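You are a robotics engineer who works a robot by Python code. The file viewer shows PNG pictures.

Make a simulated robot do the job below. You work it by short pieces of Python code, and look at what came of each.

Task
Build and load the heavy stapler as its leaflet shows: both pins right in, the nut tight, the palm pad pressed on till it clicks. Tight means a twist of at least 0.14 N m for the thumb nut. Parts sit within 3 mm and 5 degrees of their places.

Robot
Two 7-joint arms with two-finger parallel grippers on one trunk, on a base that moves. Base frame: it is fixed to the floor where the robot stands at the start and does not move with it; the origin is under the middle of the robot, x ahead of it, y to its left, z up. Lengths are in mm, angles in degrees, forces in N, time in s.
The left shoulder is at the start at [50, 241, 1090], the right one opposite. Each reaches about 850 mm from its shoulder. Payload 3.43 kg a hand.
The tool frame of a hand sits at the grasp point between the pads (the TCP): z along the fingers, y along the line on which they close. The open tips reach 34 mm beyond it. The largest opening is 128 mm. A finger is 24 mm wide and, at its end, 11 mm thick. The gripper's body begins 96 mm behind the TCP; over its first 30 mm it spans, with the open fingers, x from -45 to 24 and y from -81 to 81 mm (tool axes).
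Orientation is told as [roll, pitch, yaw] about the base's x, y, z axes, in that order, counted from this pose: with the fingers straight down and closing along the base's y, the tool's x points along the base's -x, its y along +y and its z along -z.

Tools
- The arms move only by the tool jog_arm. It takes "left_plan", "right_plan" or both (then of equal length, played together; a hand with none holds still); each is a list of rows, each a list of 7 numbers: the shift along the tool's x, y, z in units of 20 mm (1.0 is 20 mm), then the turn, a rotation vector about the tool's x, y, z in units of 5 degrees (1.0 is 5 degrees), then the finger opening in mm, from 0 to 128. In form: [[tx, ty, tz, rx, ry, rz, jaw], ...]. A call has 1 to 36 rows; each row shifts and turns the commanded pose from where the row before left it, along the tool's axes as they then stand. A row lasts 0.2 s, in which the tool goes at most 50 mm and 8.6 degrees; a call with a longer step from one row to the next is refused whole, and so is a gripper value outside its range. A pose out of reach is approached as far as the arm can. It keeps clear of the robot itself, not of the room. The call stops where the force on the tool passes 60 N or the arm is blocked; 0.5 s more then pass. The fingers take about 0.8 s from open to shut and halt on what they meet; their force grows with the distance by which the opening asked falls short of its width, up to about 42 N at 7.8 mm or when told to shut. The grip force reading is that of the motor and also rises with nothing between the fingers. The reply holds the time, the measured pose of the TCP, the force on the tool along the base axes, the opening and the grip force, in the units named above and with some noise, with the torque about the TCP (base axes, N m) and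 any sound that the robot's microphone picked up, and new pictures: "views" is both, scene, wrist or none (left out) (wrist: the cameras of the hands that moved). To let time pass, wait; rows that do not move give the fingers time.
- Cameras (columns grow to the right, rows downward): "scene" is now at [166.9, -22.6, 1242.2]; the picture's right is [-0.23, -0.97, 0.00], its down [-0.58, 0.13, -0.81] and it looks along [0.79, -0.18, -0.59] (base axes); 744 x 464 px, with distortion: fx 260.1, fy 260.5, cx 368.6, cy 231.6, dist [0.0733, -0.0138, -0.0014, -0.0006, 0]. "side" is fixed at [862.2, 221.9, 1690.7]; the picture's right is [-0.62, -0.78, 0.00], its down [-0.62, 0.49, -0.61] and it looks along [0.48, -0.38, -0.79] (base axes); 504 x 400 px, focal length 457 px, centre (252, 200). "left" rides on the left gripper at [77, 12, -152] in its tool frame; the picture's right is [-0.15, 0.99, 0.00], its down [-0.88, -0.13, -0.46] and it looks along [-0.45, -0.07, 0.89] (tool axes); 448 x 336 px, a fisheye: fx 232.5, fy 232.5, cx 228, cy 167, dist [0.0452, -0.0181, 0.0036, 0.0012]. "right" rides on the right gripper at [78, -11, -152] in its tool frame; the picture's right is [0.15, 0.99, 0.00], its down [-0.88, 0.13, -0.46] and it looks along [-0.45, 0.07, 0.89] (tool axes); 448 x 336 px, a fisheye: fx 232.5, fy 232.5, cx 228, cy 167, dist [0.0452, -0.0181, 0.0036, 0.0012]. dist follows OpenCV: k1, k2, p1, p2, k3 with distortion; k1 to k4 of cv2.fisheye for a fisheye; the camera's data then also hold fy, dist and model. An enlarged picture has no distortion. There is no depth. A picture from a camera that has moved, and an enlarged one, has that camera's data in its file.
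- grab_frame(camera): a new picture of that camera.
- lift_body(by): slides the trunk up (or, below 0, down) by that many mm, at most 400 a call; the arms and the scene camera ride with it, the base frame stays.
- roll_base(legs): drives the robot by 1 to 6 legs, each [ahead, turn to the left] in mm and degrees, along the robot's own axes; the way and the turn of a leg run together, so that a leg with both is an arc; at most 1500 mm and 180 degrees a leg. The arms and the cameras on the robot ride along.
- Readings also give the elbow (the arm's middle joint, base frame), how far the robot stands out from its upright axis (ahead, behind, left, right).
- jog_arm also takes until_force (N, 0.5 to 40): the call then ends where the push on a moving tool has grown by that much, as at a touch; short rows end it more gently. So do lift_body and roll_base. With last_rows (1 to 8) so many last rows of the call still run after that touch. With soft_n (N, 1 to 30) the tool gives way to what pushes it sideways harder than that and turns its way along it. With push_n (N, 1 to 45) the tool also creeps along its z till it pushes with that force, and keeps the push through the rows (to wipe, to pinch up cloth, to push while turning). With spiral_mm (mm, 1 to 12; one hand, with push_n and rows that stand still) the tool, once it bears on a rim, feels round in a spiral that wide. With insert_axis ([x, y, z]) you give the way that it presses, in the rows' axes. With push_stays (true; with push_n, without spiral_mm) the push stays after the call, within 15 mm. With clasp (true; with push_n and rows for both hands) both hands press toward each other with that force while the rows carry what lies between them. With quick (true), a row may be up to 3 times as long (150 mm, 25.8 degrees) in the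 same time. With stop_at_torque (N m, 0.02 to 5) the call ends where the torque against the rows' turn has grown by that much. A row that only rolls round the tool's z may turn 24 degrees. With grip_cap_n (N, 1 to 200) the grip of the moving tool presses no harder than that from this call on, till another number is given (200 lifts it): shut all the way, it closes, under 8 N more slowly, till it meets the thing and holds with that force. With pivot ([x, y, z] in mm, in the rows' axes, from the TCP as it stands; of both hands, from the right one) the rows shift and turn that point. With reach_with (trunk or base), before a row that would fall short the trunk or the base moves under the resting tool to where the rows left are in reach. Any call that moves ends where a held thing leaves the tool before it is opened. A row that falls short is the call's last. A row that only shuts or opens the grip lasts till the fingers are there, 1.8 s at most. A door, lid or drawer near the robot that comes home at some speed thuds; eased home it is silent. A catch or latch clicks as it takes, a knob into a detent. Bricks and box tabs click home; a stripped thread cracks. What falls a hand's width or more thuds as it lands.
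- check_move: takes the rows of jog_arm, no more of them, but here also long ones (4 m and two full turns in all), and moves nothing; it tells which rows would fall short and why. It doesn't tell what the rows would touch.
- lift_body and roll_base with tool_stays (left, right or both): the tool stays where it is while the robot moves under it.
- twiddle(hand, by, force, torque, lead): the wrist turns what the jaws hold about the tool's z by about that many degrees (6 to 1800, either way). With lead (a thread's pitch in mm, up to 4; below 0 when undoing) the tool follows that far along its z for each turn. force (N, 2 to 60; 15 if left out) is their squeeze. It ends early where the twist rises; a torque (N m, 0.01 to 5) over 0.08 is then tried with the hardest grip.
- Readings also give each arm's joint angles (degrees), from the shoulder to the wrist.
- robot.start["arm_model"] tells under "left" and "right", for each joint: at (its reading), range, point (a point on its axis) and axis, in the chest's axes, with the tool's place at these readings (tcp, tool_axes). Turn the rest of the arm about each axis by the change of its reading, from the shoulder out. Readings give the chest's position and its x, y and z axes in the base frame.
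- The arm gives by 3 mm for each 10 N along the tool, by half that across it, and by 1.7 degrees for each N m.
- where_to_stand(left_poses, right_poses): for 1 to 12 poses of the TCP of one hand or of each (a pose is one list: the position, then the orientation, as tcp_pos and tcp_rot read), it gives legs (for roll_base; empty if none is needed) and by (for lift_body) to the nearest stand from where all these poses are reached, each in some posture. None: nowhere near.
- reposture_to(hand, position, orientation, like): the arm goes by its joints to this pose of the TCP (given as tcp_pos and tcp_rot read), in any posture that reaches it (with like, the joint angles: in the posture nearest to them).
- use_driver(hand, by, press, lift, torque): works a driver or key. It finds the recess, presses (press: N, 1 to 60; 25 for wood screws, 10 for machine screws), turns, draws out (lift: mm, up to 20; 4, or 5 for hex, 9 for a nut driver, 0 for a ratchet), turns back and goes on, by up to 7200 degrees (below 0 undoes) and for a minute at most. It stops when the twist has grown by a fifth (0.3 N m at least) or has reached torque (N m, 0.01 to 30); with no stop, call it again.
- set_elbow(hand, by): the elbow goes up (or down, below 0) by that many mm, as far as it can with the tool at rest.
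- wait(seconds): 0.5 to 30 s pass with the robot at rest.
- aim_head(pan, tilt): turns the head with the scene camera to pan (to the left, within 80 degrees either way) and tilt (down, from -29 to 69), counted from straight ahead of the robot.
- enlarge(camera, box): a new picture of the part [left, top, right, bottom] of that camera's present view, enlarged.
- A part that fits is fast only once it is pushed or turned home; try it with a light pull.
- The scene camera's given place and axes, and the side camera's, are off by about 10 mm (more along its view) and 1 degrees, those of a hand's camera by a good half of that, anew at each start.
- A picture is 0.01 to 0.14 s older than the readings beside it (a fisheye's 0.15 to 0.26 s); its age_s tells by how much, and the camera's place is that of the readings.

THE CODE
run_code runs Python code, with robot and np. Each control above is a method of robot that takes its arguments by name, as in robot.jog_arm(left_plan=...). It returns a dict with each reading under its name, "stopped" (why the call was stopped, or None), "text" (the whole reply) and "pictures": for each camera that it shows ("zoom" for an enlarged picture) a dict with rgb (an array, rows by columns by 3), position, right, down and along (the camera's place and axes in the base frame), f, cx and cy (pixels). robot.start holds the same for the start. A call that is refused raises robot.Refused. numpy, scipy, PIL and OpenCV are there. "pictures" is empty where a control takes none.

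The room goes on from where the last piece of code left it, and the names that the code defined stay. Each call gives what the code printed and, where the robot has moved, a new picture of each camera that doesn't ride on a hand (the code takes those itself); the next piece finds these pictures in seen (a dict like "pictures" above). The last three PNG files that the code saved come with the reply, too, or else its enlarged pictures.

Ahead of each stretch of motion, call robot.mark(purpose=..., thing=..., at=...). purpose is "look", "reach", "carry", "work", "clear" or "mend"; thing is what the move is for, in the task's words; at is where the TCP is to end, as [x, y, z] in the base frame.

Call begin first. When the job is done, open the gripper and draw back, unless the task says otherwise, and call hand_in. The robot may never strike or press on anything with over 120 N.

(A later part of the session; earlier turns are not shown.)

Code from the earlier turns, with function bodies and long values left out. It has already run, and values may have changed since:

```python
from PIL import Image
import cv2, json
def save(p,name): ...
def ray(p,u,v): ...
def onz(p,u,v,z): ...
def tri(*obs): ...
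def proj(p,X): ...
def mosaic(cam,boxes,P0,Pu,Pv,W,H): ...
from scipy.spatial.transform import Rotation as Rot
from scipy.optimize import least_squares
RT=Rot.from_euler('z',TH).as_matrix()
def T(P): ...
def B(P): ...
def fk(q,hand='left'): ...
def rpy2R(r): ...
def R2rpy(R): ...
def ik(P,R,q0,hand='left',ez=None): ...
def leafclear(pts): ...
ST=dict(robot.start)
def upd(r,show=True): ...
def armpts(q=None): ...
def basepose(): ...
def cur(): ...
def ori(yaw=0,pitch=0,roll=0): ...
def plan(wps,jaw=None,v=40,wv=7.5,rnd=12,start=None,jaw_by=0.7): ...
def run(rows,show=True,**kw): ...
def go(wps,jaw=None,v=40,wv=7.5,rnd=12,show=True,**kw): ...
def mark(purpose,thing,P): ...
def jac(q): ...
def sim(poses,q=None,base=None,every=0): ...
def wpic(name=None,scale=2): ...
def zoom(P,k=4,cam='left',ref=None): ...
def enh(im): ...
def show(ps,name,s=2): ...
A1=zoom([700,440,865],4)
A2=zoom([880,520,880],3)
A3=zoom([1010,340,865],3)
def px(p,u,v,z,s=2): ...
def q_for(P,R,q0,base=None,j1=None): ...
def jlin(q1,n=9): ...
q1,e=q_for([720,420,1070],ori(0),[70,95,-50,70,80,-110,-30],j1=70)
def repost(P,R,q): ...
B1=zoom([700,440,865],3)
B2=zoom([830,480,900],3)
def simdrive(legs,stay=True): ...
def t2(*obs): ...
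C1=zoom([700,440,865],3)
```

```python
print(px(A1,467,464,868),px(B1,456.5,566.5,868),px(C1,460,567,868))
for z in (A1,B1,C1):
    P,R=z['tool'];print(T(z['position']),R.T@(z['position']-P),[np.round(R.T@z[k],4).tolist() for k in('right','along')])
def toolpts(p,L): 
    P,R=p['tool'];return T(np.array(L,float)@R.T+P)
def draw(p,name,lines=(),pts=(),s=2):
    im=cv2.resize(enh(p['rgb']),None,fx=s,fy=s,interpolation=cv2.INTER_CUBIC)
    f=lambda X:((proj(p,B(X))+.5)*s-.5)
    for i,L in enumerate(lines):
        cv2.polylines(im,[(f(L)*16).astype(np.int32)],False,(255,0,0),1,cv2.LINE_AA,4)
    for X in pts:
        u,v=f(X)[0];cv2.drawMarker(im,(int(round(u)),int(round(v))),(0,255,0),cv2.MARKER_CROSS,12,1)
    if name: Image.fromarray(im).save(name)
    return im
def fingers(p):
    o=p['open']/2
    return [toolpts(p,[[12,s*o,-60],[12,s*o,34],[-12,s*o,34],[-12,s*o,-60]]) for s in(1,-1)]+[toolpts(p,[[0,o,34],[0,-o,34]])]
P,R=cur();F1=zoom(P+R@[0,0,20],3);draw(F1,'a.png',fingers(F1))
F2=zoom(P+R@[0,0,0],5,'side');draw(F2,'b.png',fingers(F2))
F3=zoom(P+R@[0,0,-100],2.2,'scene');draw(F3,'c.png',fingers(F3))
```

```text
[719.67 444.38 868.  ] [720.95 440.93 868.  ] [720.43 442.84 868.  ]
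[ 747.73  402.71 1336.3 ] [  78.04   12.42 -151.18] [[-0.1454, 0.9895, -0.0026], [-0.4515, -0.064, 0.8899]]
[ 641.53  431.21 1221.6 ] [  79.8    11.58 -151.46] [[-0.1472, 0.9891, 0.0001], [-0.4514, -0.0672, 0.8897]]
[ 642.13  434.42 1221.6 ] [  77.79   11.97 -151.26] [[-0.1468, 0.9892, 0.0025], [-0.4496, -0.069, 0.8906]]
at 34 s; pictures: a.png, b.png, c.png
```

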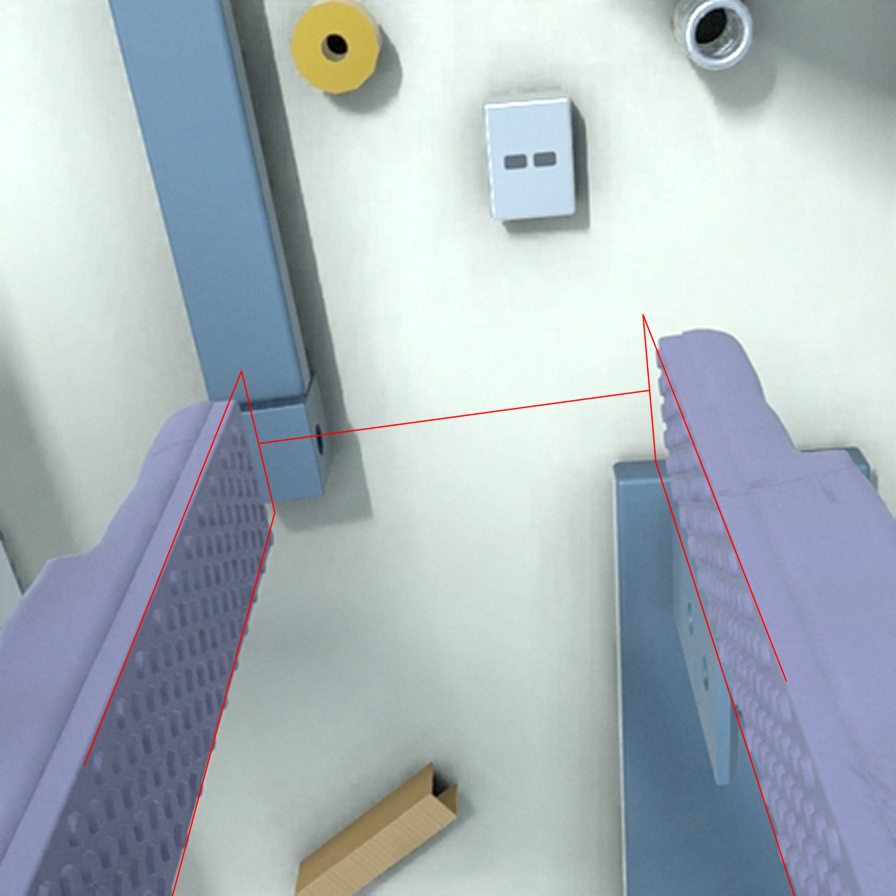

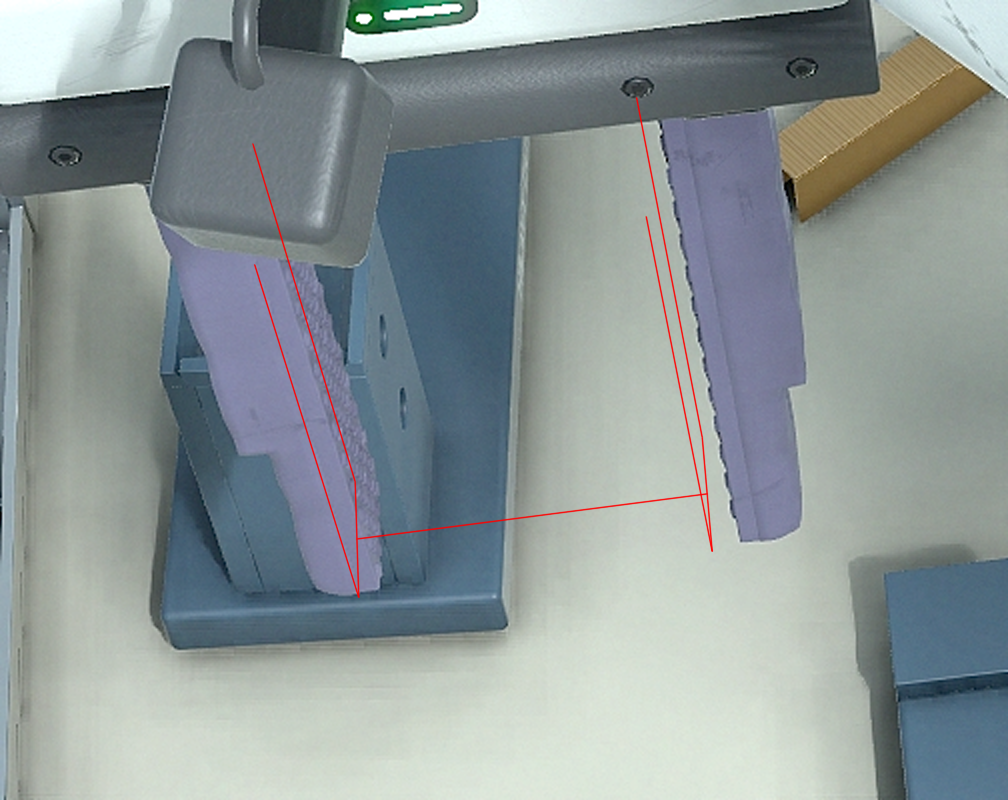

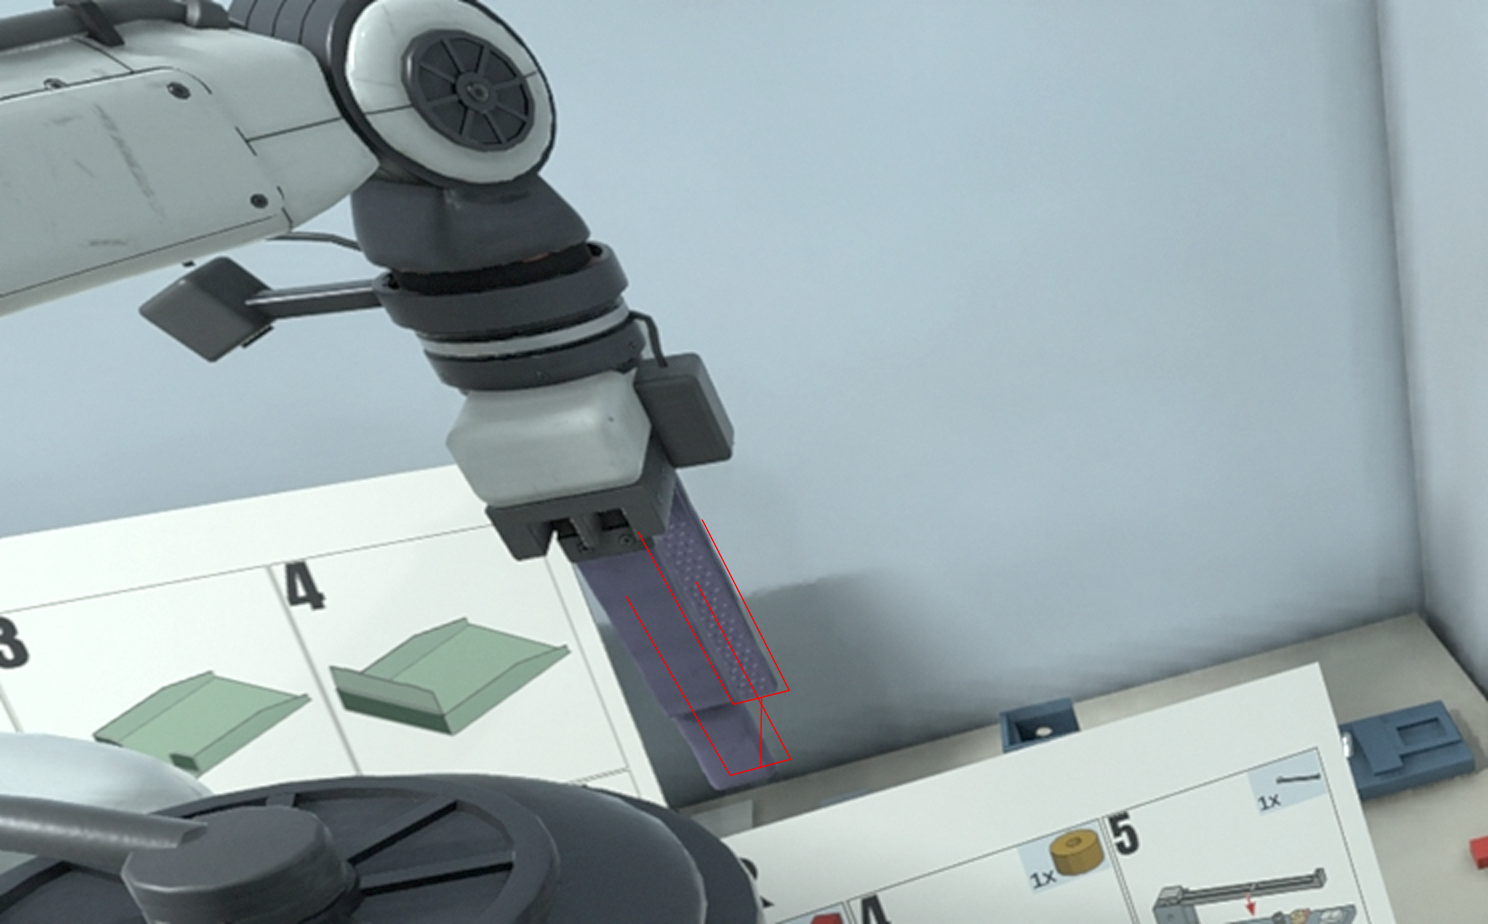

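```python
for i in range(3):
    upd(robot.wait(seconds=0.5));z=wpic();P,R=z['tool'];print(T(z['position']),R.T@(z['position']-P),[np.round(R.T@z[k],4).tolist() for k in('right','along')],basepose(),ST['chest position'])
print(robot.grab_frame(camera='left')['text'])
```

```text
t 34.1 stop None | P [ 720.    422.29 1070.3 ] rpy [ 0.   0.2 -0.1] F [-0.05 -0.72  0.1 ] M [-0.04  0.    0.01] open 60.0 0.1 
   q [77.7, 139.3, -75.9, 101.5, 100.3, -94.2, -43.1] elbow [ 514.3   202.62 1280.8 ] cl 152
   >> left_mean force: [0.05, 0.21, 0.06]
   >> right_mean force: [-0.04, 0.16, 0.06]
[ 642.54  434.31 1221.7 ] [  78.01   11.88 -151.13] [[-0.1467, 0.9891, 0.0023], [-0.4505, -0.0688, 0.8901]] [ 730.79 -232.83    6.8 ] [981.1, -517.9, 1229.0]
t 34.6 stop None | P [ 720.    422.29 1070.3 ] rpy [ 0.   0.2 -0.1] F [ 0.59 -0.24  0.8 ] M [ 0.02 -0.01  0.01] open 60.0 0.0 
   q [77.7, 139.3, -75.9, 101.5, 100.3, -94.2, -43.1] elbow [ 514.3   202.62 1280.8 ] cl 152
   >> left_mean force: [0.13, 0.17, 0.19]
   >> right_mean force: [0.14, 0.02, -0.22]
[ 642.67  434.27 1221.7 ] [  77.87   11.84 -151.13] [[-0.147, 0.9892, 0.0023], [-0.4504, -0.069, 0.8902]] [ 730.79 -232.83    6.8 ] [981.1, -517.9, 1229.0]
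t 35.1 stop None | P [ 720.    422.29 1070.3 ] rpy [ 0.   0.2 -0.1] F [ 0.42 -0.34  0.4 ] M [ 0.   -0.02 -0.04] open 60.0 0.0 
   q [77.7, 139.3, -75.9, 101.5, 100.3, -94.2, -43.1] elbow [ 514.3   202.62 1280.8 ] cl 152
   >> left_mean force: [-0.19, -0.18, -0.24]
   >> right_mean force: [-0.05, -0.03, -0.2]
[ 642.67  434.27 1221.7 ] [  77.87   11.84 -151.13] [[-0.147, 0.9892, 0.0023], [-0.4504, -0.069, 0.8901]] [ 730.79 -232.83    6.8 ] [981.1, -517.9, 1229.0]
taken
at 35 s; pictures: scene, side
```

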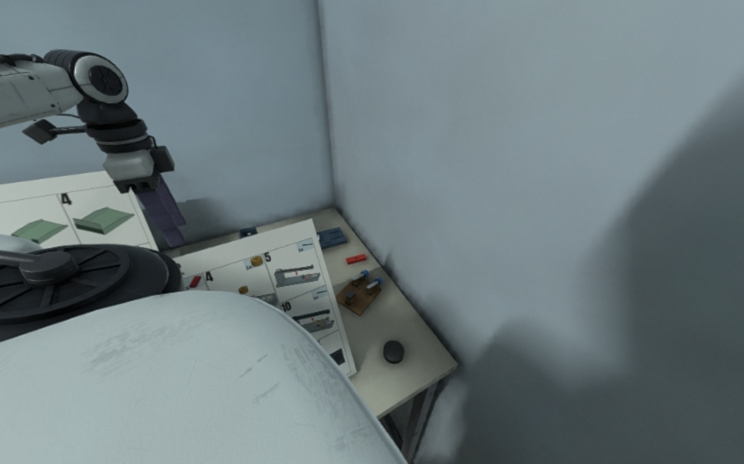

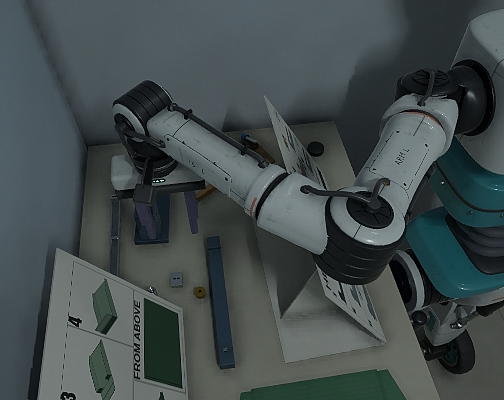

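```python
def tcp_for(G,R,d=24,x=0,y=0): return np.array(G,float)-R@np.array([x,y,d],float)
Rs=ori(0,18);Pg=tcp_for([693.5,491.5,874+55],Rs)
rows,poses=plan([(Pg+[12,-15,50],ori(0,16)),(Pg,Rs)]);sim(poses,every=2)
mark('reach','spring',tcp_for([693.5,491.5,876],Rs))
r=go([(Pg+[12,-15,50],ori(0,16)),(Pg,Rs)],jaw=38,v=30)
W4=wpic('a.png');D1=zoom([700,460,865],2.5);show(D1,'b.png')
```

```text
0 [ 719.  431. 1059.] [ 76. 136. -77. 100.  98. -93. -43.] err 0.0 el [ 522.  215. 1284.] cl 152 min 152
2 [ 714.  469. 1010.] [ 72. 126. -84.  91.  91. -91. -42.] err 0.0 el [ 565.  255. 1284.] cl 146 min 146
4 [703. 488. 962.] [ 72. 121. -93.  84.  89. -85. -43.] err 0.0 el [ 586.  271. 1273.] cl 137 min 137
5 [701. 491. 952.] [ 72. 120. -95.  83.  89. -84. -43.] err 0.0 el [ 589.  274. 1271.] cl 135 min 135
t 36.9 stop None | P [700.09 489.96 950.8 ] rpy [-0.2 17.7 -0. ] F [-0.61 -0.34 -0.1 ] M [0.02 0.01 0.01] open 38.1 0.0 
   q [71.2, 120.5, -95.0, 83.4, 89.8, -83.0, -43.3] elbow [ 589.54  274.95 1270.4 ] cl 136
   >> left joints allow a turn about the tool's z of: [120.0, -210.0]
at 37 s; pictures: scene, side, a.png, b.png
```

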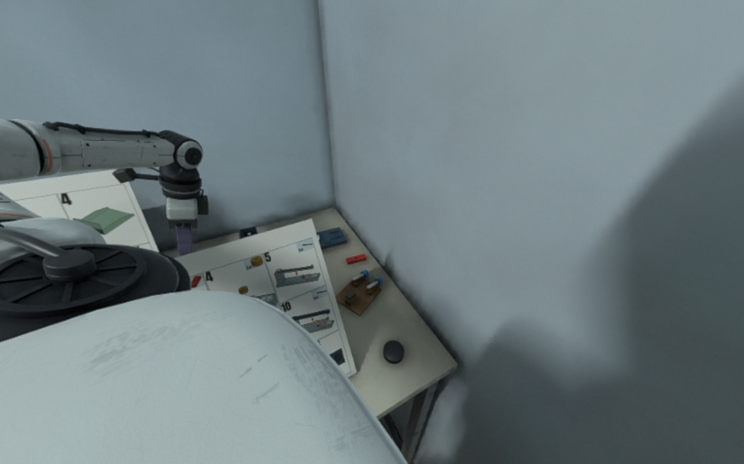

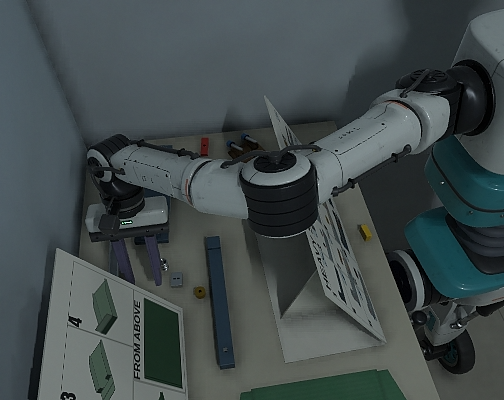

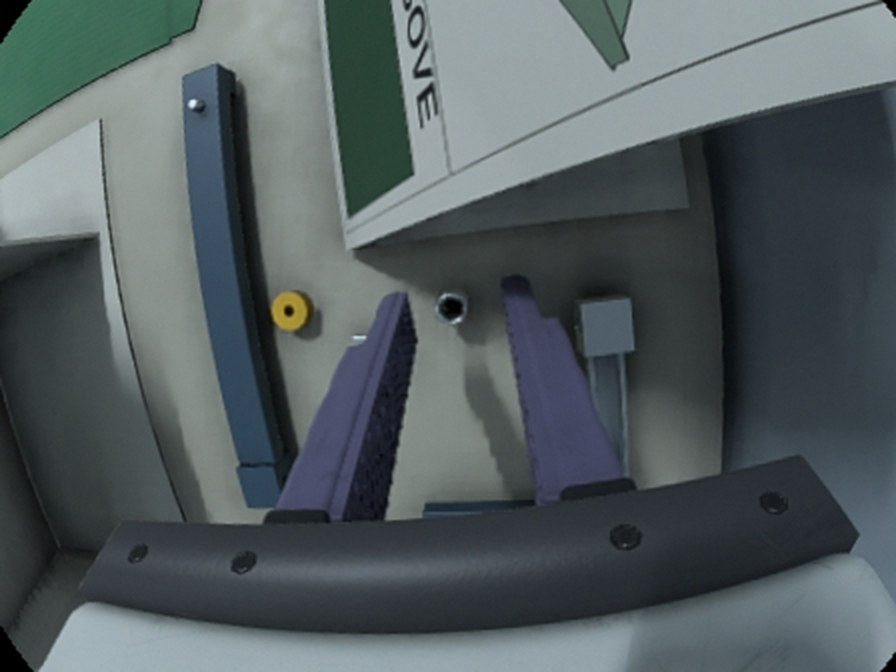

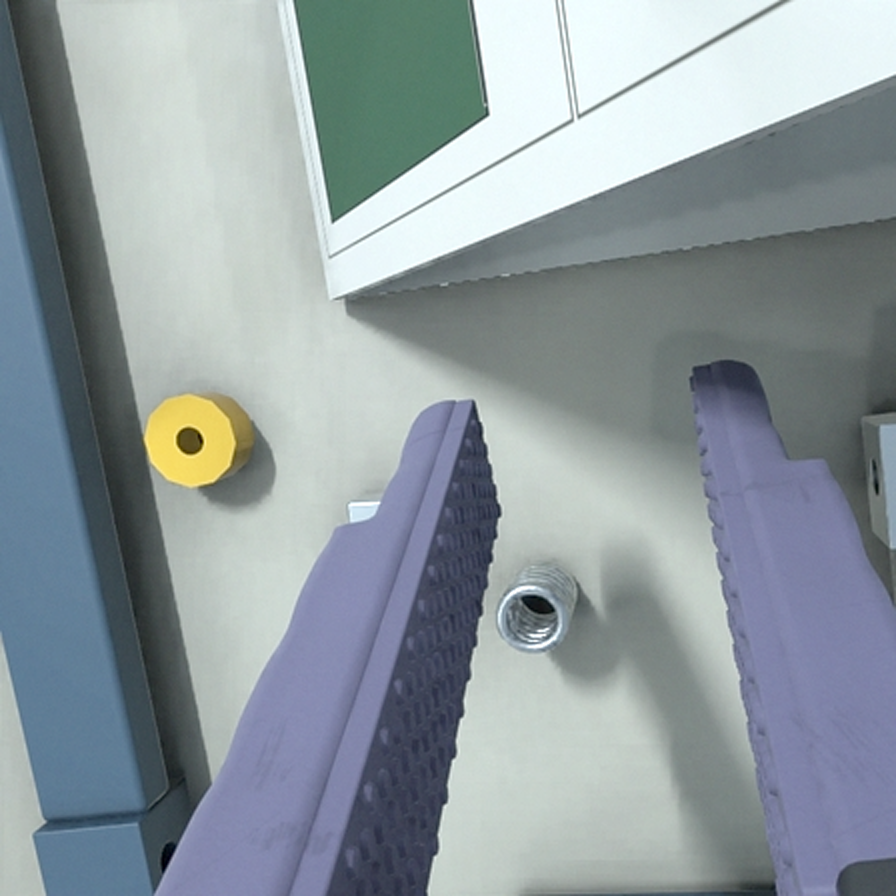

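```python
upd(robot.wait(seconds=0.5))
W5=wpic('a.png');D2=zoom([700,460,865],2.5);show(D2,'b.png')
F2=zoom([715,480,890],5,'side');draw(F2,'c.png',fingers(F2))
print(px(W4,452,309,886),px(D1,533,618,886))
```

```text
t 37.7 stop None | P [700.5  489.85 951.2 ] rpy [-0.1 17.7  0. ] F [ 0.61 -0.46  1.  ] M [-0.02 -0.05  0.  ] open 38.1 0.1 
   q [71.2, 120.6, -94.9, 83.5, 89.8, -83.0, -43.2] elbow [ 591.69  272.37 1270.6 ] cl 136
   >> left_mean force: [0.17, 0.16, 0.29]
   >> right_mean force: [0.32, 0.16, 0.08]
[696.2 486.8 886. ] [736.04 471.1  886.  ]
at 38 s; pictures: scene, side, a.png, b.png, c.png
```

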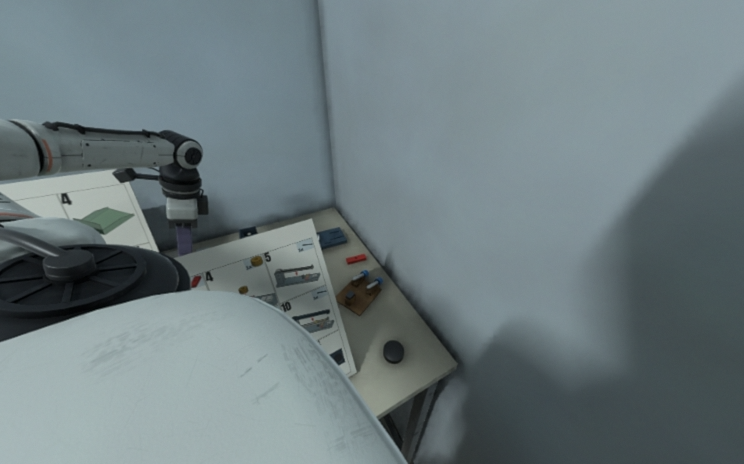

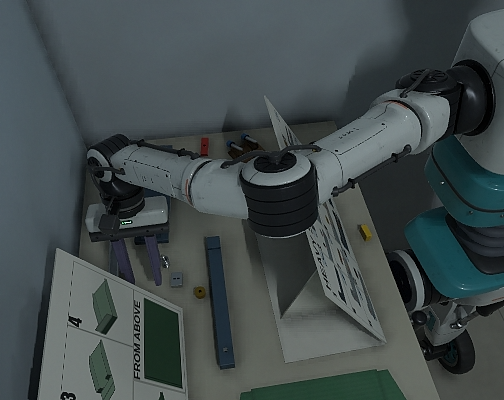

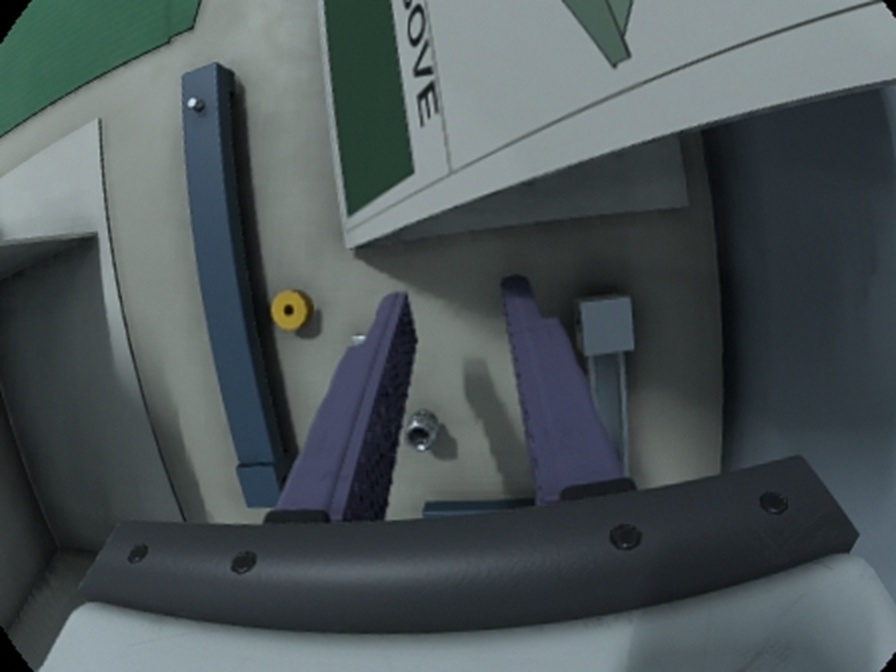

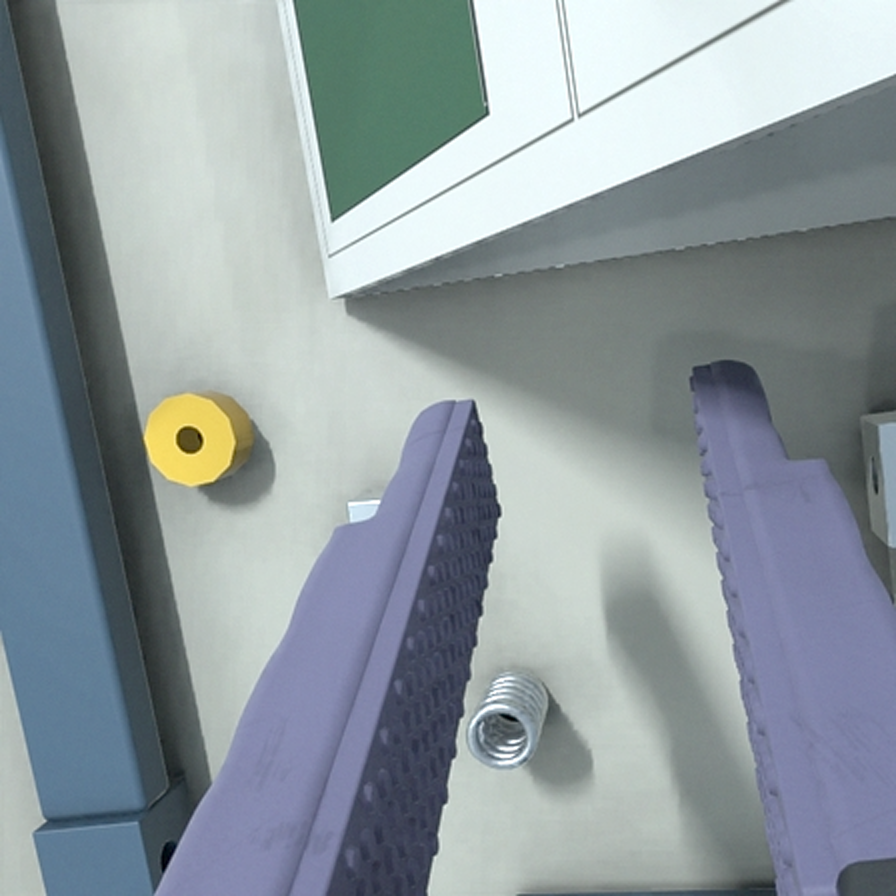

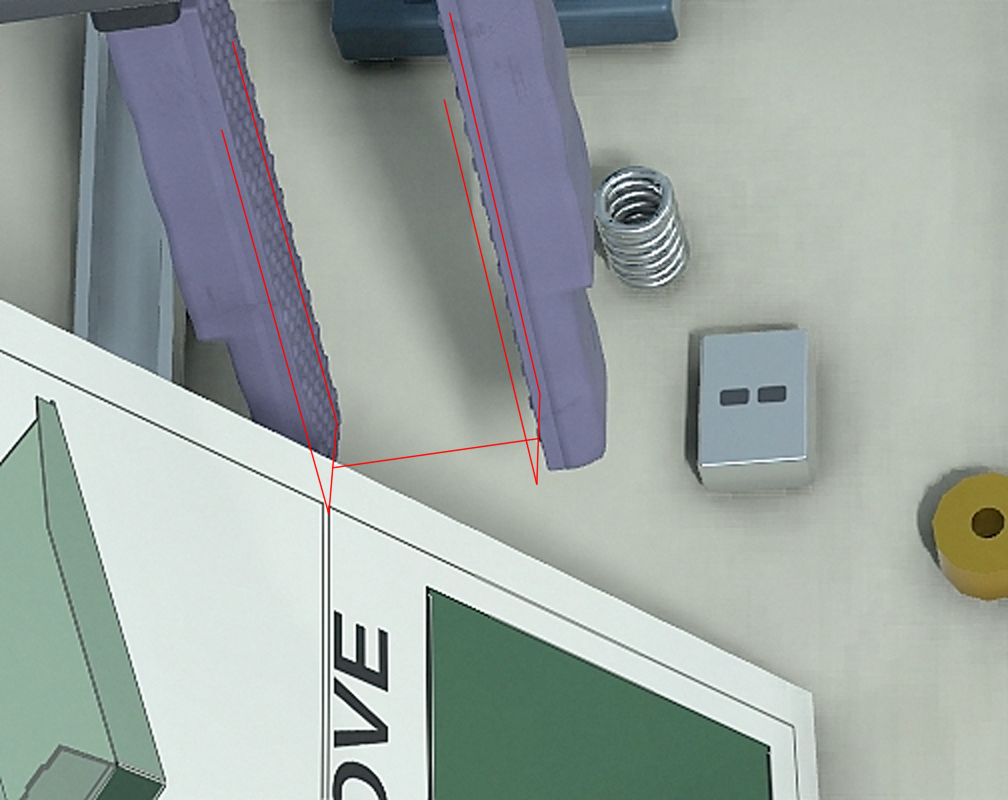

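```python
def camR(p): 
    M=np.stack([p['right'],p['down'],p['along']],1);u,_,vt=np.linalg.svd(M);return u@vt
MC0=np.array([77.8,12.0,-151.2]);MR0=np.array([[-0.1465,0.9892,0.0],[-0.8805,-0.1304,-0.4558],[-0.4509,-0.0668,0.8901]]).T
u_,_,vt_=np.linalg.svd(MR0);MR0=u_@vt_
OBS=[]
def ob(name,p,u,v,s=2): OBS.append((name,p,(u+.5)/s-.5,(v+.5)/s-.5))
for n,L in {'nut':[(A1,267,348),(B1,277,461),(C1,280,462),(D2,189,439)],'g1':[(A1,411,70),(B1,418,251),(C1,420,252),(D2,333,221)],'g2':[(B1,689,201),(C1,691,200),(D2,488,115)],
 'lc':[(A1,392,177),(B1,397,324),(C1,400,325),(D2,332,298)],'lev':[(A1,155,767),(D2,34,832)],'anv':[(A1,467,464),(B1,456.5,566.5),(C1,460,567)],'anvc':[(A1,419,406),(B1,414,516),(C1,417,517),(D2,348,503)],
 'st1':[(A3,409,339),(B2,8,767)],'st2':[(A3,552,246),(B2,164,692),(F1,456,816)],'st3':[(A3,529,224),(B2,140,670),(F1,432,793)],'magb':[(A2,498,367),(B2,678,387)]}.items():
    for o in L: ob(n,*o)
def toolpose(p,src):
    if src=='tcp': return p['tool']
    R=camR(p)@MR0.T;return np.array(p['position'])-R@MC0,R
def camdir(p,u,v):
    o,r=ray(p,u,v);return camR(p).T@r
def ba(src='cam',sp=0.7,sr=0.1,verbose=True,extra=None):
    names=sorted({o[0] for o in OBS if sum(x[0]==o[0] for x in OBS)>1});obs=[o for o in OBS if o[0] in names];keys=[];vi=[]
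    for o in obs:
        c=np.r_[o[1]['position'],np.array(o[1]['right'])*100]
        for i,k in enumerate(keys):
            if np.linalg.norm(k-c)<1.2: vi.append(i);break
        else: keys.append(c);vi.append(len(keys)-1)
    X0=np.array([tri(*[(o[1],o[2],o[3]) for o in obs if o[0]==n])[0] for n in names]);vi=np.array(vi);ni=np.array([names.index(o[0]) for o in obs])
    D=np.array([camdir(*o[1:]) for o in obs]);TP=np.array([toolpose(o[1],src)[0] for o in obs]);TRr=np.array([toolpose(o[1],src)[1] for o in obs]);nv=len(keys)
    def f(x):
        mc=MC0+x[:3];mr=Rot.from_rotvec(x[3:6],degrees=True).as_matrix()@MR0;dv=x[6:6+6*nv].reshape(nv,6);X=x[6+6*nv:].reshape(-1,3)
        Rv=Rot.from_rotvec(dv[vi,3:],degrees=True).as_matrix()@TRr
        loc=(np.einsum('nji,nj->ni',Rv,X[ni]-TP-dv[vi,:3])-mc)@mr
        e=np.cross(loc/np.linalg.norm(loc,axis=1)[:,None],D)/0.0008
        return np.r_[e.ravel(),x[:3]/3,x[3:6]/.4,(dv[:,:3]/sp).ravel(),(dv[:,3:]/sr).ravel(),extra(mc,mr,dict(zip(names,T(X)))) if extra else []]
    s=least_squares(f,np.r_[np.zeros(6+6*nv),X0.ravel()]);x=s.x;sd=np.sqrt(np.diag(np.linalg.pinv(s.jac.T@s.jac)))
    PT=dict(zip(names,T(x[6+6*nv:].reshape(-1,3))))
    print(src,'cost',round(s.cost,1),'n',len(obs),'mount',x[:6],'sd',sd[:6])
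    if verbose:
        dv=x[6:6+6*nv].reshape(nv,6);print(np.c_[T(np.array(keys)[:,:3]).round(),dv[:,:3]@RT,dv[:,3:]@RT]);print({k:v.round(1).tolist() for k,v in PT.items()})
        e=np.linalg.norm(s.fun[:3*len(obs)].reshape(-1,3),axis=1);print('bad',[(o[0],int(i),round(float(a),1)) for o,i,a in zip(obs,vi,e) if a>2.5])
    return x[:6],PT
m1,PT=ba('cam');m2,PT2=ba('tcp')
print(px(D2,501,734,884),px(D2,517,703,856))
```

```text
cam cost 9.0 n 34 mount [-0.75 -0.3   3.41  0.79 -0.19 -0.05] sd [2.65 2.99 2.39 0.23 0.28 0.32]
[[ 748.    403.   1336.     -0.34   -0.29   -0.03   -0.04    0.04   -0.02]
 [ 642.    431.   1222.      0.39    0.63   -0.14    0.02    0.03   -0.01]
 [ 642.    434.   1222.      0.55   -1.04    0.13   -0.03   -0.06    0.01]
 [ 672.    503.   1120.     -0.6     0.7     0.03   -0.     -0.03    0.02]]
{'anv': [721.5, 436.5, 871.8], 'anvc': [706.6, 426.5, 869.8], 'g1': [642.2, 436.0, 875.8], 'g2': [641.5, 484.7, 963.7], 'lc': [658.2, 428.7, 861.9], 'lev': [774.6, 341.4, 886.1], 'magb': [838.4, 557.7, 871.3], 'nut': [686.6, 391.6, 871.1], 'st1': [954.1, 327.1, 878.8], 'st2': [926.9, 386.9, 880.1], 'st3': [917.3, 380.3, 879.0]}
bad []
tcp cost 14.0 n 34 mount [ 1.51 -0.13  2.32  0.93 -0.11  0.31] sd [2.64 2.99 2.39 0.23 0.28 0.32]
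[[ 748.    403.   1336.     -0.17    0.44   -0.15    0.04    0.01    0.  ]
 [ 642.    431.   1222.     -0.47    0.09    0.02    0.01    0.05   -0.05]
 [ 642.    434.   1222.      1.02   -1.77   -0.13   -0.08   -0.03   -0.02]
 [ 672.    503.   1120.     -0.38    1.24    0.27   -0.01   -0.05    0.05]]
{'anv': [719.1, 435.2, 875.1], 'anvc': [704.2, 425.4, 873.5], 'g1': [640.4, 435.3, 879.5], 'g2': [640.2, 483.9, 965.7], 'lc': [656.2, 427.9, 865.8], 'lev': [771.2, 340.3, 889.1], 'magb': [836.4, 555.2, 873.3], 'nut': [684.1, 390.9, 874.8], 'st1': [950.4, 324.7, 880.7], 'st2': [923.5, 384.6, 882.2], 'st3': [913.9, 378.0, 881.2]}
bad []
[763.8  459.17 884.  ] [766.76 459.41 856.  ]
at 38 s; pictures: none, as the robot has not moved
```

```python
def cd(p,u,v,s=2): return camdir(p,(u+.5)/s-.5,(v+.5)/s-.5)
FO={'tip':[(cd(F1,235,402),-1,60),(cd(F1,659,338),1,60),(cd(D2,472,400),-1,38.1),(cd(D2,693,368),1,38.1)],
    'step':[(cd(F1,49,561),-1,60),(cd(F1,850,452),1,60),(cd(D2,335,526),-1,38.1),(cd(D2,824,460),1,38.1)]}
def fing_fit(mc,mr,k):
    A=[];b=[]
    for d,s,o in FO[k]:
        r=mr@d;M=np.eye(3)-np.outer(r,r);A.append(M@np.diag([1,s,1]));b.append(M@(mc-[0,s*o/2,0]))
    A=np.vstack(A);b=np.concatenate(b);x=np.linalg.lstsq(A,b,rcond=None)[0];return x,A@x-b
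def extra(mc,mr,PT):
    x,e=fing_fit(mc,mr,'tip');x2,e2=fing_fit(mc,mr,'step')
    return np.r_[e/.25,e2/.25]
def setmount(m):
    global MC,MR
    MC=MC0+m[:3];MR=Rot.from_rotvec(m[3:6],degrees=True).as_matrix()@MR0
m1,PT=ba('cam',extra=extra);setmount(m1)
for k in FO: print(k,fing_fit(MC0,MR0,k)[0],fing_fit(MC,MR,k))
def fix(p):
    if p.get('fixed') or p.get('cam','left')!='left': return p
    P,R=toolpose(p,'cam');q=dict(p);M=R@MR
    q.update(position=P+R@MC,right=M[:,0],down=M[:,1],along=M[:,2],tool=(P,R),fixed=True);return q
print(px(fix(D2),501,734,884),px(fix(D2),517,703,856))
draw(fix(D2),'a.png',fingers(fix(D2)))
```

```text
cam cost 14.0 n 34 mount [-1.12  1.96  2.56  0.76 -0.05  0.52] sd [2.64 0.78 2.36 0.21 0.27 0.17]
[[ 748.    403.   1336.     -0.61   -0.82   -0.11   -0.1     0.06   -0.01]
 [ 642.    431.   1222.      0.45    0.77   -0.09    0.04    0.03    0.  ]
 [ 642.    434.   1222.      0.6    -0.9     0.16   -0.02   -0.06    0.02]
 [ 672.    503.   1120.     -0.44    0.95    0.04    0.01   -0.02    0.03]]
{'anv': [720.9, 438.3, 873.7], 'anvc': [705.9, 428.5, 872.0], 'g1': [641.9, 438.6, 878.2], 'g2': [641.8, 487.2, 965.0], 'lc': [657.7, 431.2, 864.4], 'lev': [772.9, 343.0, 887.7], 'magb': [838.7, 558.1, 872.8], 'nut': [685.7, 393.9, 873.3], 'st1': [952.2, 326.9, 879.5], 'st2': [925.5, 386.9, 881.0], 'st3': [915.8, 380.3, 879.9]}
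bad []
tip [ 5.06  2.72 39.85] (array([ 9.12,  0.8 , 28.49]), array([ 0.21, -0.05,  0.07, -0.24,  0.1 , -0.1 ,  0.05,  0.1 ,  0.04, -0.02, -0.05, -0.  ]))
step [  7.65  17.72 -11.57] (array([  9.35,  16.08, -14.84]), array([ 0.17, -0.16,  0.02, -0.04, -0.26,  0.04, -0.06,  0.11,  0.01, -0.07,  0.21, -0.07]))
[763.29 457.49 884.  ] [766.33 457.25 856.  ]
at 38 s; pictures: a.png
```

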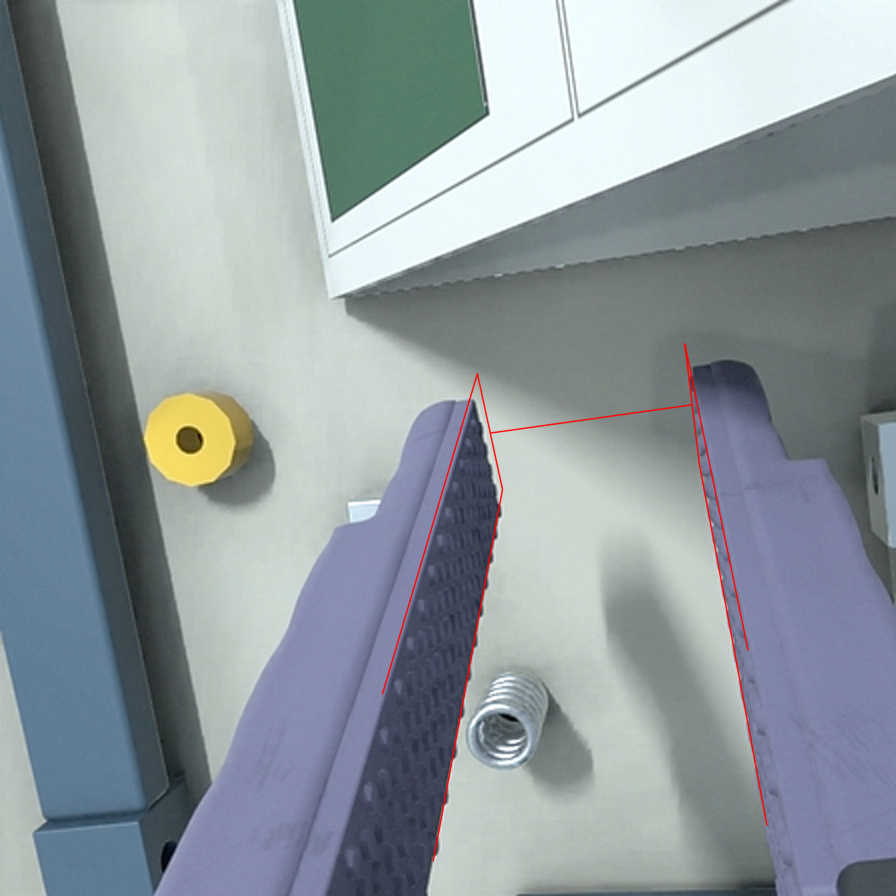

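```python
def extra(mc,mr,PT):
    x,e=fing_fit(mc,mr,'tip');x2,e2=fing_fit(mc,mr,'step')
    d=mr@FO['tip'][2][0];xt=mc[0]+d[0]*(33.5-mc[2])/d[2]
    return np.r_[e/.25,e2/.25,(x[2]-33.5)/2.5,(xt-11.5)/1.2]
m1,PT=ba('cam',extra=extra);setmount(m1);print(fing_fit(MC,MR,'tip')[0])
sp=px(fix(D2),517,703,858);print(px(fix(D2),501,734,884),sp)
Rs=ori(0,0);Pg=tcp_for([sp[0],sp[1],925],Rs)
mark('reach','spring',tcp_for([sp[0],sp[1],878],Rs))
r=go([(Pg,Rs)],jaw=38,v=30,wv=6)
def settle(): return upd(robot.wait(seconds=0.5),False)
settle();E1=zoom([735,440,865],2.5);draw(fix(E1),'a.png',fingers(fix(E1)))
```

```text
cam cost 15.2 n 34 mount [1.3  1.83 4.71 0.68 0.13 0.48] sd [1.51 0.77 1.83 0.21 0.24 0.17]
[[ 748.    403.   1336.     -0.61   -0.9    -0.2    -0.11    0.06   -0.02]
 [ 642.    431.   1222.      0.41    0.82    0.01    0.04    0.02    0.  ]
 [ 642.    434.   1222.      0.57   -0.84    0.24   -0.02   -0.07    0.02]
 [ 672.    503.   1120.     -0.37    0.92   -0.06    0.01   -0.02    0.03]]
{'anv': [717.1, 438.7, 872.6], 'anvc': [702.1, 429.0, 871.1], 'g1': [638.3, 439.0, 877.5], 'g2': [638.5, 487.3, 964.0], 'lc': [654.1, 431.6, 863.7], 'lev': [769.1, 343.6, 886.4], 'magb': [834.6, 558.4, 871.1], 'nut': [682.0, 394.5, 872.5], 'st1': [948.3, 327.6, 876.8], 'st2': [921.5, 387.5, 878.5], 'st3': [911.9, 380.9, 877.5]}
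bad []
[11.5   1.02 32.43]
[758.95 458.03 884.  ] [761.24 458.15 858.  ]
t 39.1 stop None | P [762.16 458.44 948.3 ] rpy [0.1 0.4 0.1] F [-0.13  0.84 -0.6 ] M [ 0.02  0.02 -0.03] open 38.1 0.1 
   q [79.7, 127.1, -96.0, 93.4, 95.2, -75.7, -41.2] elbow [ 557.46  250.02 1258.9 ] cl 127
   >> left joints allow a turn about the tool's z of: [130.0, -210.0]
at 40 s; pictures: scene, side, a.png
```

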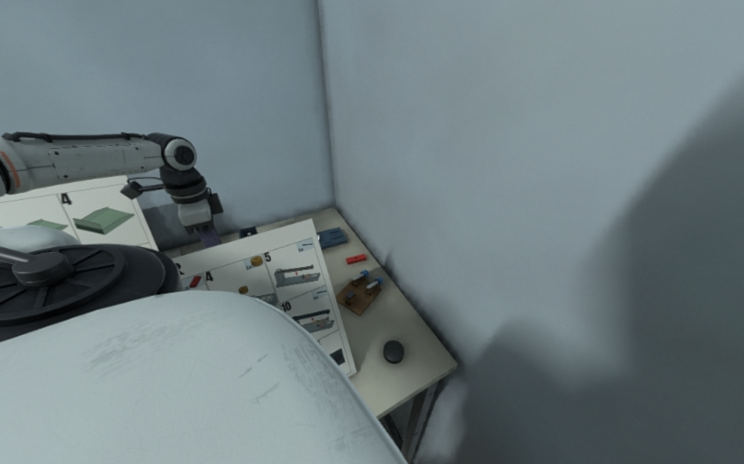

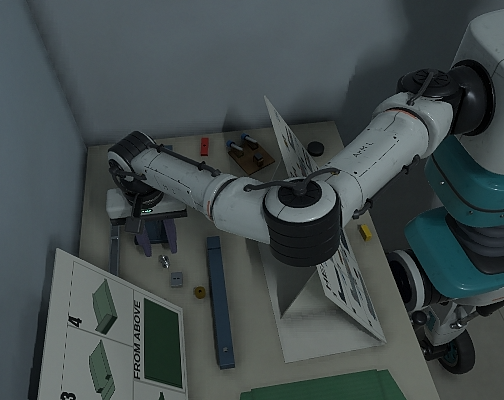

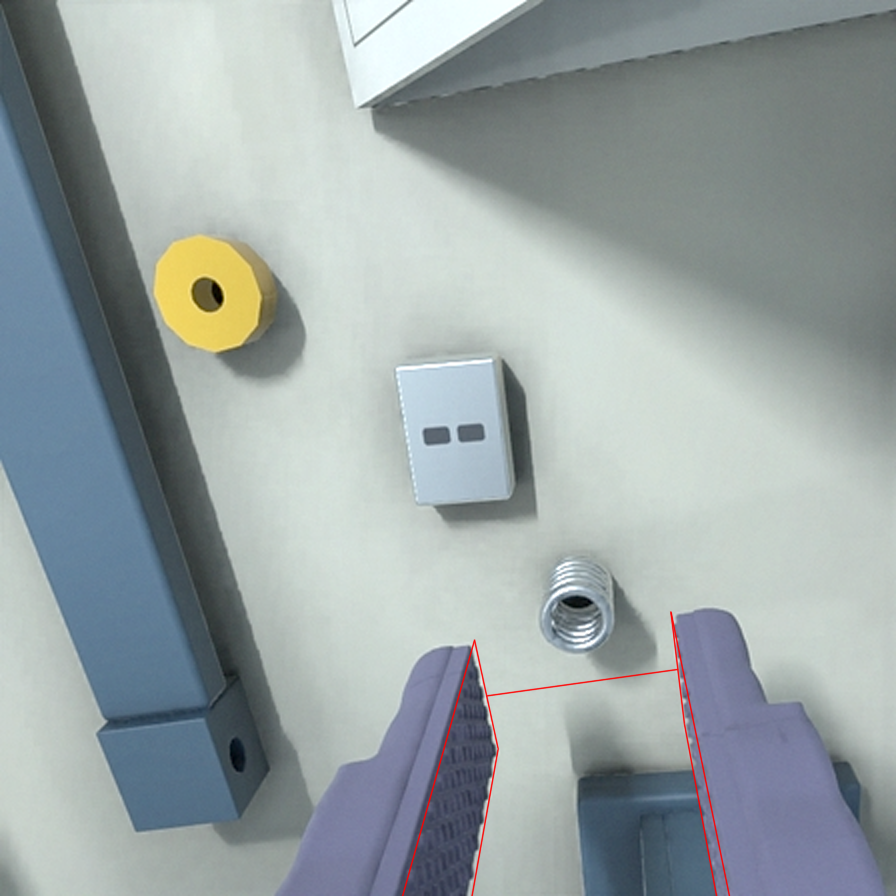

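```python
for n,u,v in [('nut',208,294),('lc',359,107),('anv',454,434),('anvc',395,368),('lev',97,732),('spr',577,620)]: ob(n,E1,u,v)
ob('spr',D2,501,734);ob('lev2',E1,135,831);ob('lev2',A1,179,872)
m1,PT=ba('cam',extra=extra);setmount(m1)
e=fix(E1);zt=PT['spr'][2]
print('spring top',px(e,577,620,zt),'dia',px(e,614,618,zt)-px(e,540,622,zt))
for z in (854,858,862): print(z,px(e,581,588,z))
za=PT['anv'][2];print([px(e,*uv,za) for uv in [(395,368),(495,357),(513,498),(416,504)]])
zl=PT['lev'][2];print([px(e,*uv,zl) for uv in [(97,732),(205,720),(237,821),(135,831)]],[px(e,269,769,z) for z in (854,858,862)])
```

```text
cam cost 17.5 n 43 mount [1.05 1.97 4.9  0.74 0.2  0.49] sd [1.34 0.68 1.73 0.18 0.2  0.16]
[[ 748.    403.   1336.     -0.58   -0.97   -0.29   -0.12    0.05   -0.02]
 [ 642.    431.   1222.      0.31    0.71    0.      0.03    0.03   -0.  ]
 [ 642.    434.   1222.      0.46   -0.95    0.23   -0.03   -0.06    0.02]
 [ 672.    503.   1120.     -0.42    0.85   -0.03    0.04   -0.01   -0.01]
 [ 684.    471.   1100.      0.23    0.37    0.09   -0.02   -0.01    0.06]]
{'anv': [716.8, 438.4, 872.2], 'anvc': [701.9, 428.6, 870.4], 'g1': [638.1, 438.7, 876.7], 'g2': [638.4, 487.2, 963.3], 'lc': [653.8, 431.3, 862.7], 'lev': [768.9, 343.2, 885.6], 'lev2': [796.4, 342.6, 885.6], 'magb': [834.5, 558.2, 870.2], 'nut': [681.8, 394.1, 871.6], 'spr': [758.4, 459.0, 884.3], 'st1': [948.2, 327.1, 876.1], 'st2': [921.5, 387.1, 877.8], 'st3': [911.8, 380.5, 876.8]}
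bad []
spring top [758.22 458.73 884.32] dia [ 1.53 16.42  0.  ]
854 [760.84 458.94 854.  ]
858 [759.54 459.18 858.  ]
862 [758.25 459.42 862.  ]
[array([701.42, 428.63, 872.17]), array([702.49, 449.87, 872.17]), array([732.08, 448.23, 872.17]), array([730.13, 426.54, 872.17])]
[array([768.4 , 343.01, 885.6 ]), array([769.16, 369.24, 885.6 ]), array([796.82, 368.26, 885.6 ]), array([795.9 , 342.32, 885.6 ])] [array([799.19, 366.27, 854.  ]), array([797.26, 368.04, 858.  ]), array([795.33, 369.82, 862.  ])]
at 40 s; pictures: none, as the robot has not moved
```

```python
def tp(p):
    P,R=fix(p)['tool'];return T(P),RT.T@R
def here(): return tp(wpic())
def go(wps,jaw=None,v=40,wv=7.5,rnd=12,show=True,start=None,mincl=78,**kw):
    rows,poses=plan(wps,jaw,v,wv,rnd,start=start or here())
    import io,contextlib
    s=io.StringIO()
    with contextlib.redirect_stdout(s): sim(poses)
    if float(s.getvalue().split()[-1])<mincl: raise RuntimeError('clearance '+s.getvalue())
    c=robot.check_move(left_plan=rows[:36])['text']
    if 'every row is in reach' not in c: raise RuntimeError(c)
    return run(rows,show,**kw)
def grip(j,cap=None,n=1):
    return run([[0,0,0,0,0,0,j]]*n,**({'grip_cap_n':cap} if cap else {}))
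mark('reach','spring',[758.5,459,902])
r=go([([758.5,459,902],ori(0))],jaw=32,v=20)
r=grip(0,14)
G1=zoom([758.5,459,875],4);draw(fix(G1),'a.png',fingers(fix(G1)));print(tp(G1)[0])
```

```text
t 40.7 stop None | P [760.5  457.73 902.4 ] rpy [-0.2  0.  -0. ] F [ 0.1  -0.98 -0.2 ] M [0.   0.04 0.01] open 32.0 0.1 
   q [81.4, 125.1, -104.7, 91.4, 95.0, -68.3, -41.9] elbow [ 563.18  256.36 1248.6 ] cl 119
   >> left joints allow a turn about the tool's z of: [130.0, -210.0]
t 42.2 stop None | P [759.15 457.88 903.1 ] rpy [-0.2  0.  -0. ] F [ 0.2  -0.35 -0.3 ] M [-0.01  0.02  0.01] open 15.8 12.3 
   q [81.4, 125.1, -104.8, 91.3, 95.0, -68.2, -42.0] elbow [ 563.18  256.36 1248.6 ] cl 119
   >> left_mean force: [0.1, -0.13, -0.04]
   >> right_mean force: [0.12, 0.1, -0.07]
   >> left joints allow a turn about the tool's z of: [130.0, -210.0]
[757.91 457.59 902.28]
at 42 s; pictures: scene, side, a.png
```

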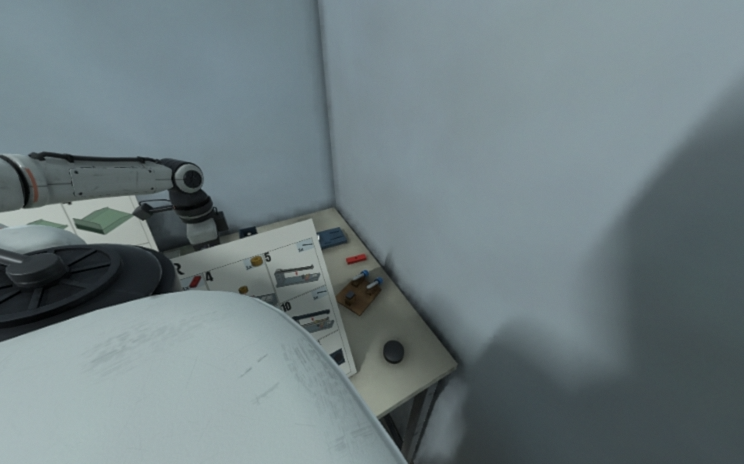

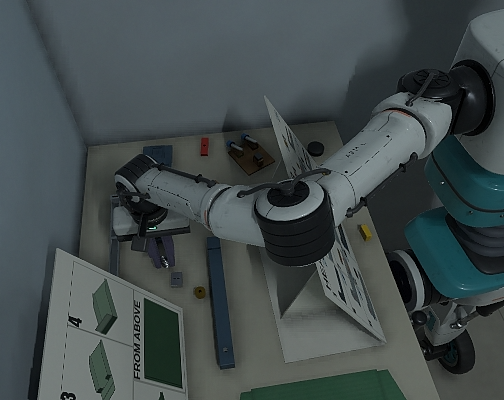

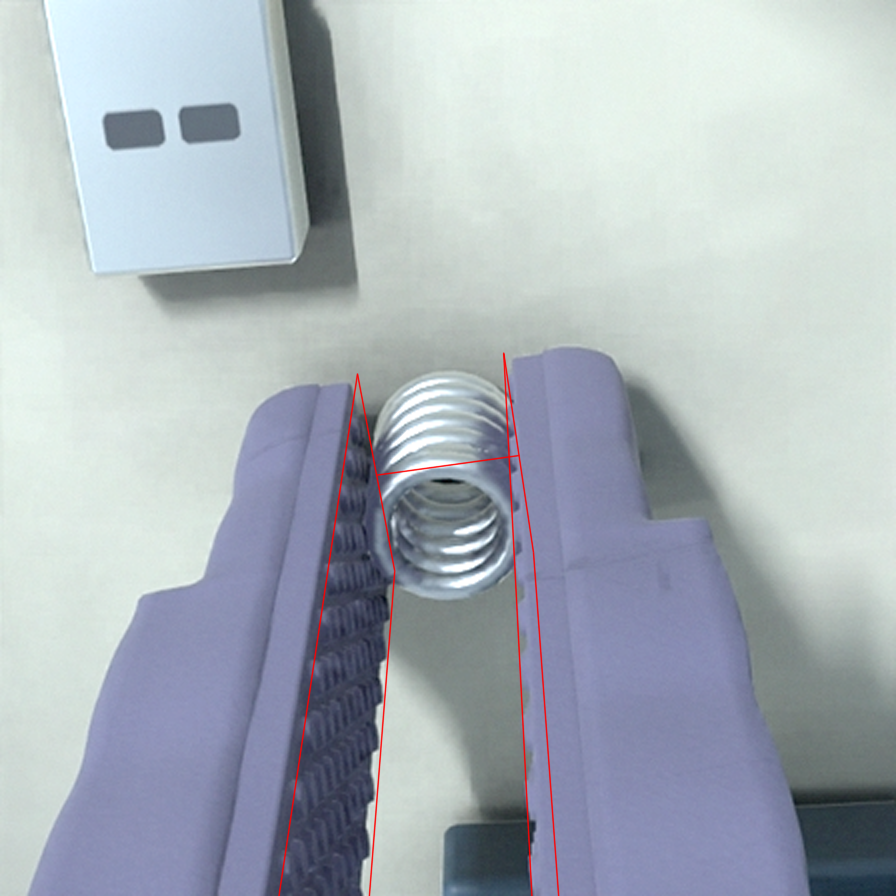

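```python
def intool(p,X): P,R=tp(p);return R.T@(np.array(X)-P)
g=fix(G1);print('spring in tool',intool(g,px(g,444,531,884.5)),intool(g,px(g,446,437,860.5)))
ob('anv',G1,172,126)
print('peg',[px(fix(B2),435,824,z) for z in(885,895)])
mark('carry','spring',[990,465,920])
r=go([([762,450,985],ori(0)),([830,440,1015],ori(-1)),([965,462,1005],ori(-3.5))],v=35,rnd=18)
settle();H1=zoom([1020,465,880],3);H2=zoom([850,480,920],3);show(H1,'a.png');show(H2,'b.png');W6=wpic('c.png')
```

```text
spring in tool [-0.11 -0.18 17.79] [ 0.04 -0.2  41.79]
peg [array([987.81, 472.46, 885.  ]), array([977.34, 471.28, 895.  ])]
t 44.9 stop None | P [ 968.19  461.26 1005.2 ] rpy [ 0.2  0.1 -3.3] F [-0.37  0.25  0.5 ] M [0.   0.   0.02] open 15.7 11.4 
   q [74.4, 97.1, -74.7, 79.1, 91.8, -90.3, -27.7] elbow [ 703.23  321.35 1237.2 ] cl 110
   >> left joints allow a turn about the tool's z of: [140.0, -200.0]
at 45 s; pictures: scene, side, a.png, b.png, c.png
```

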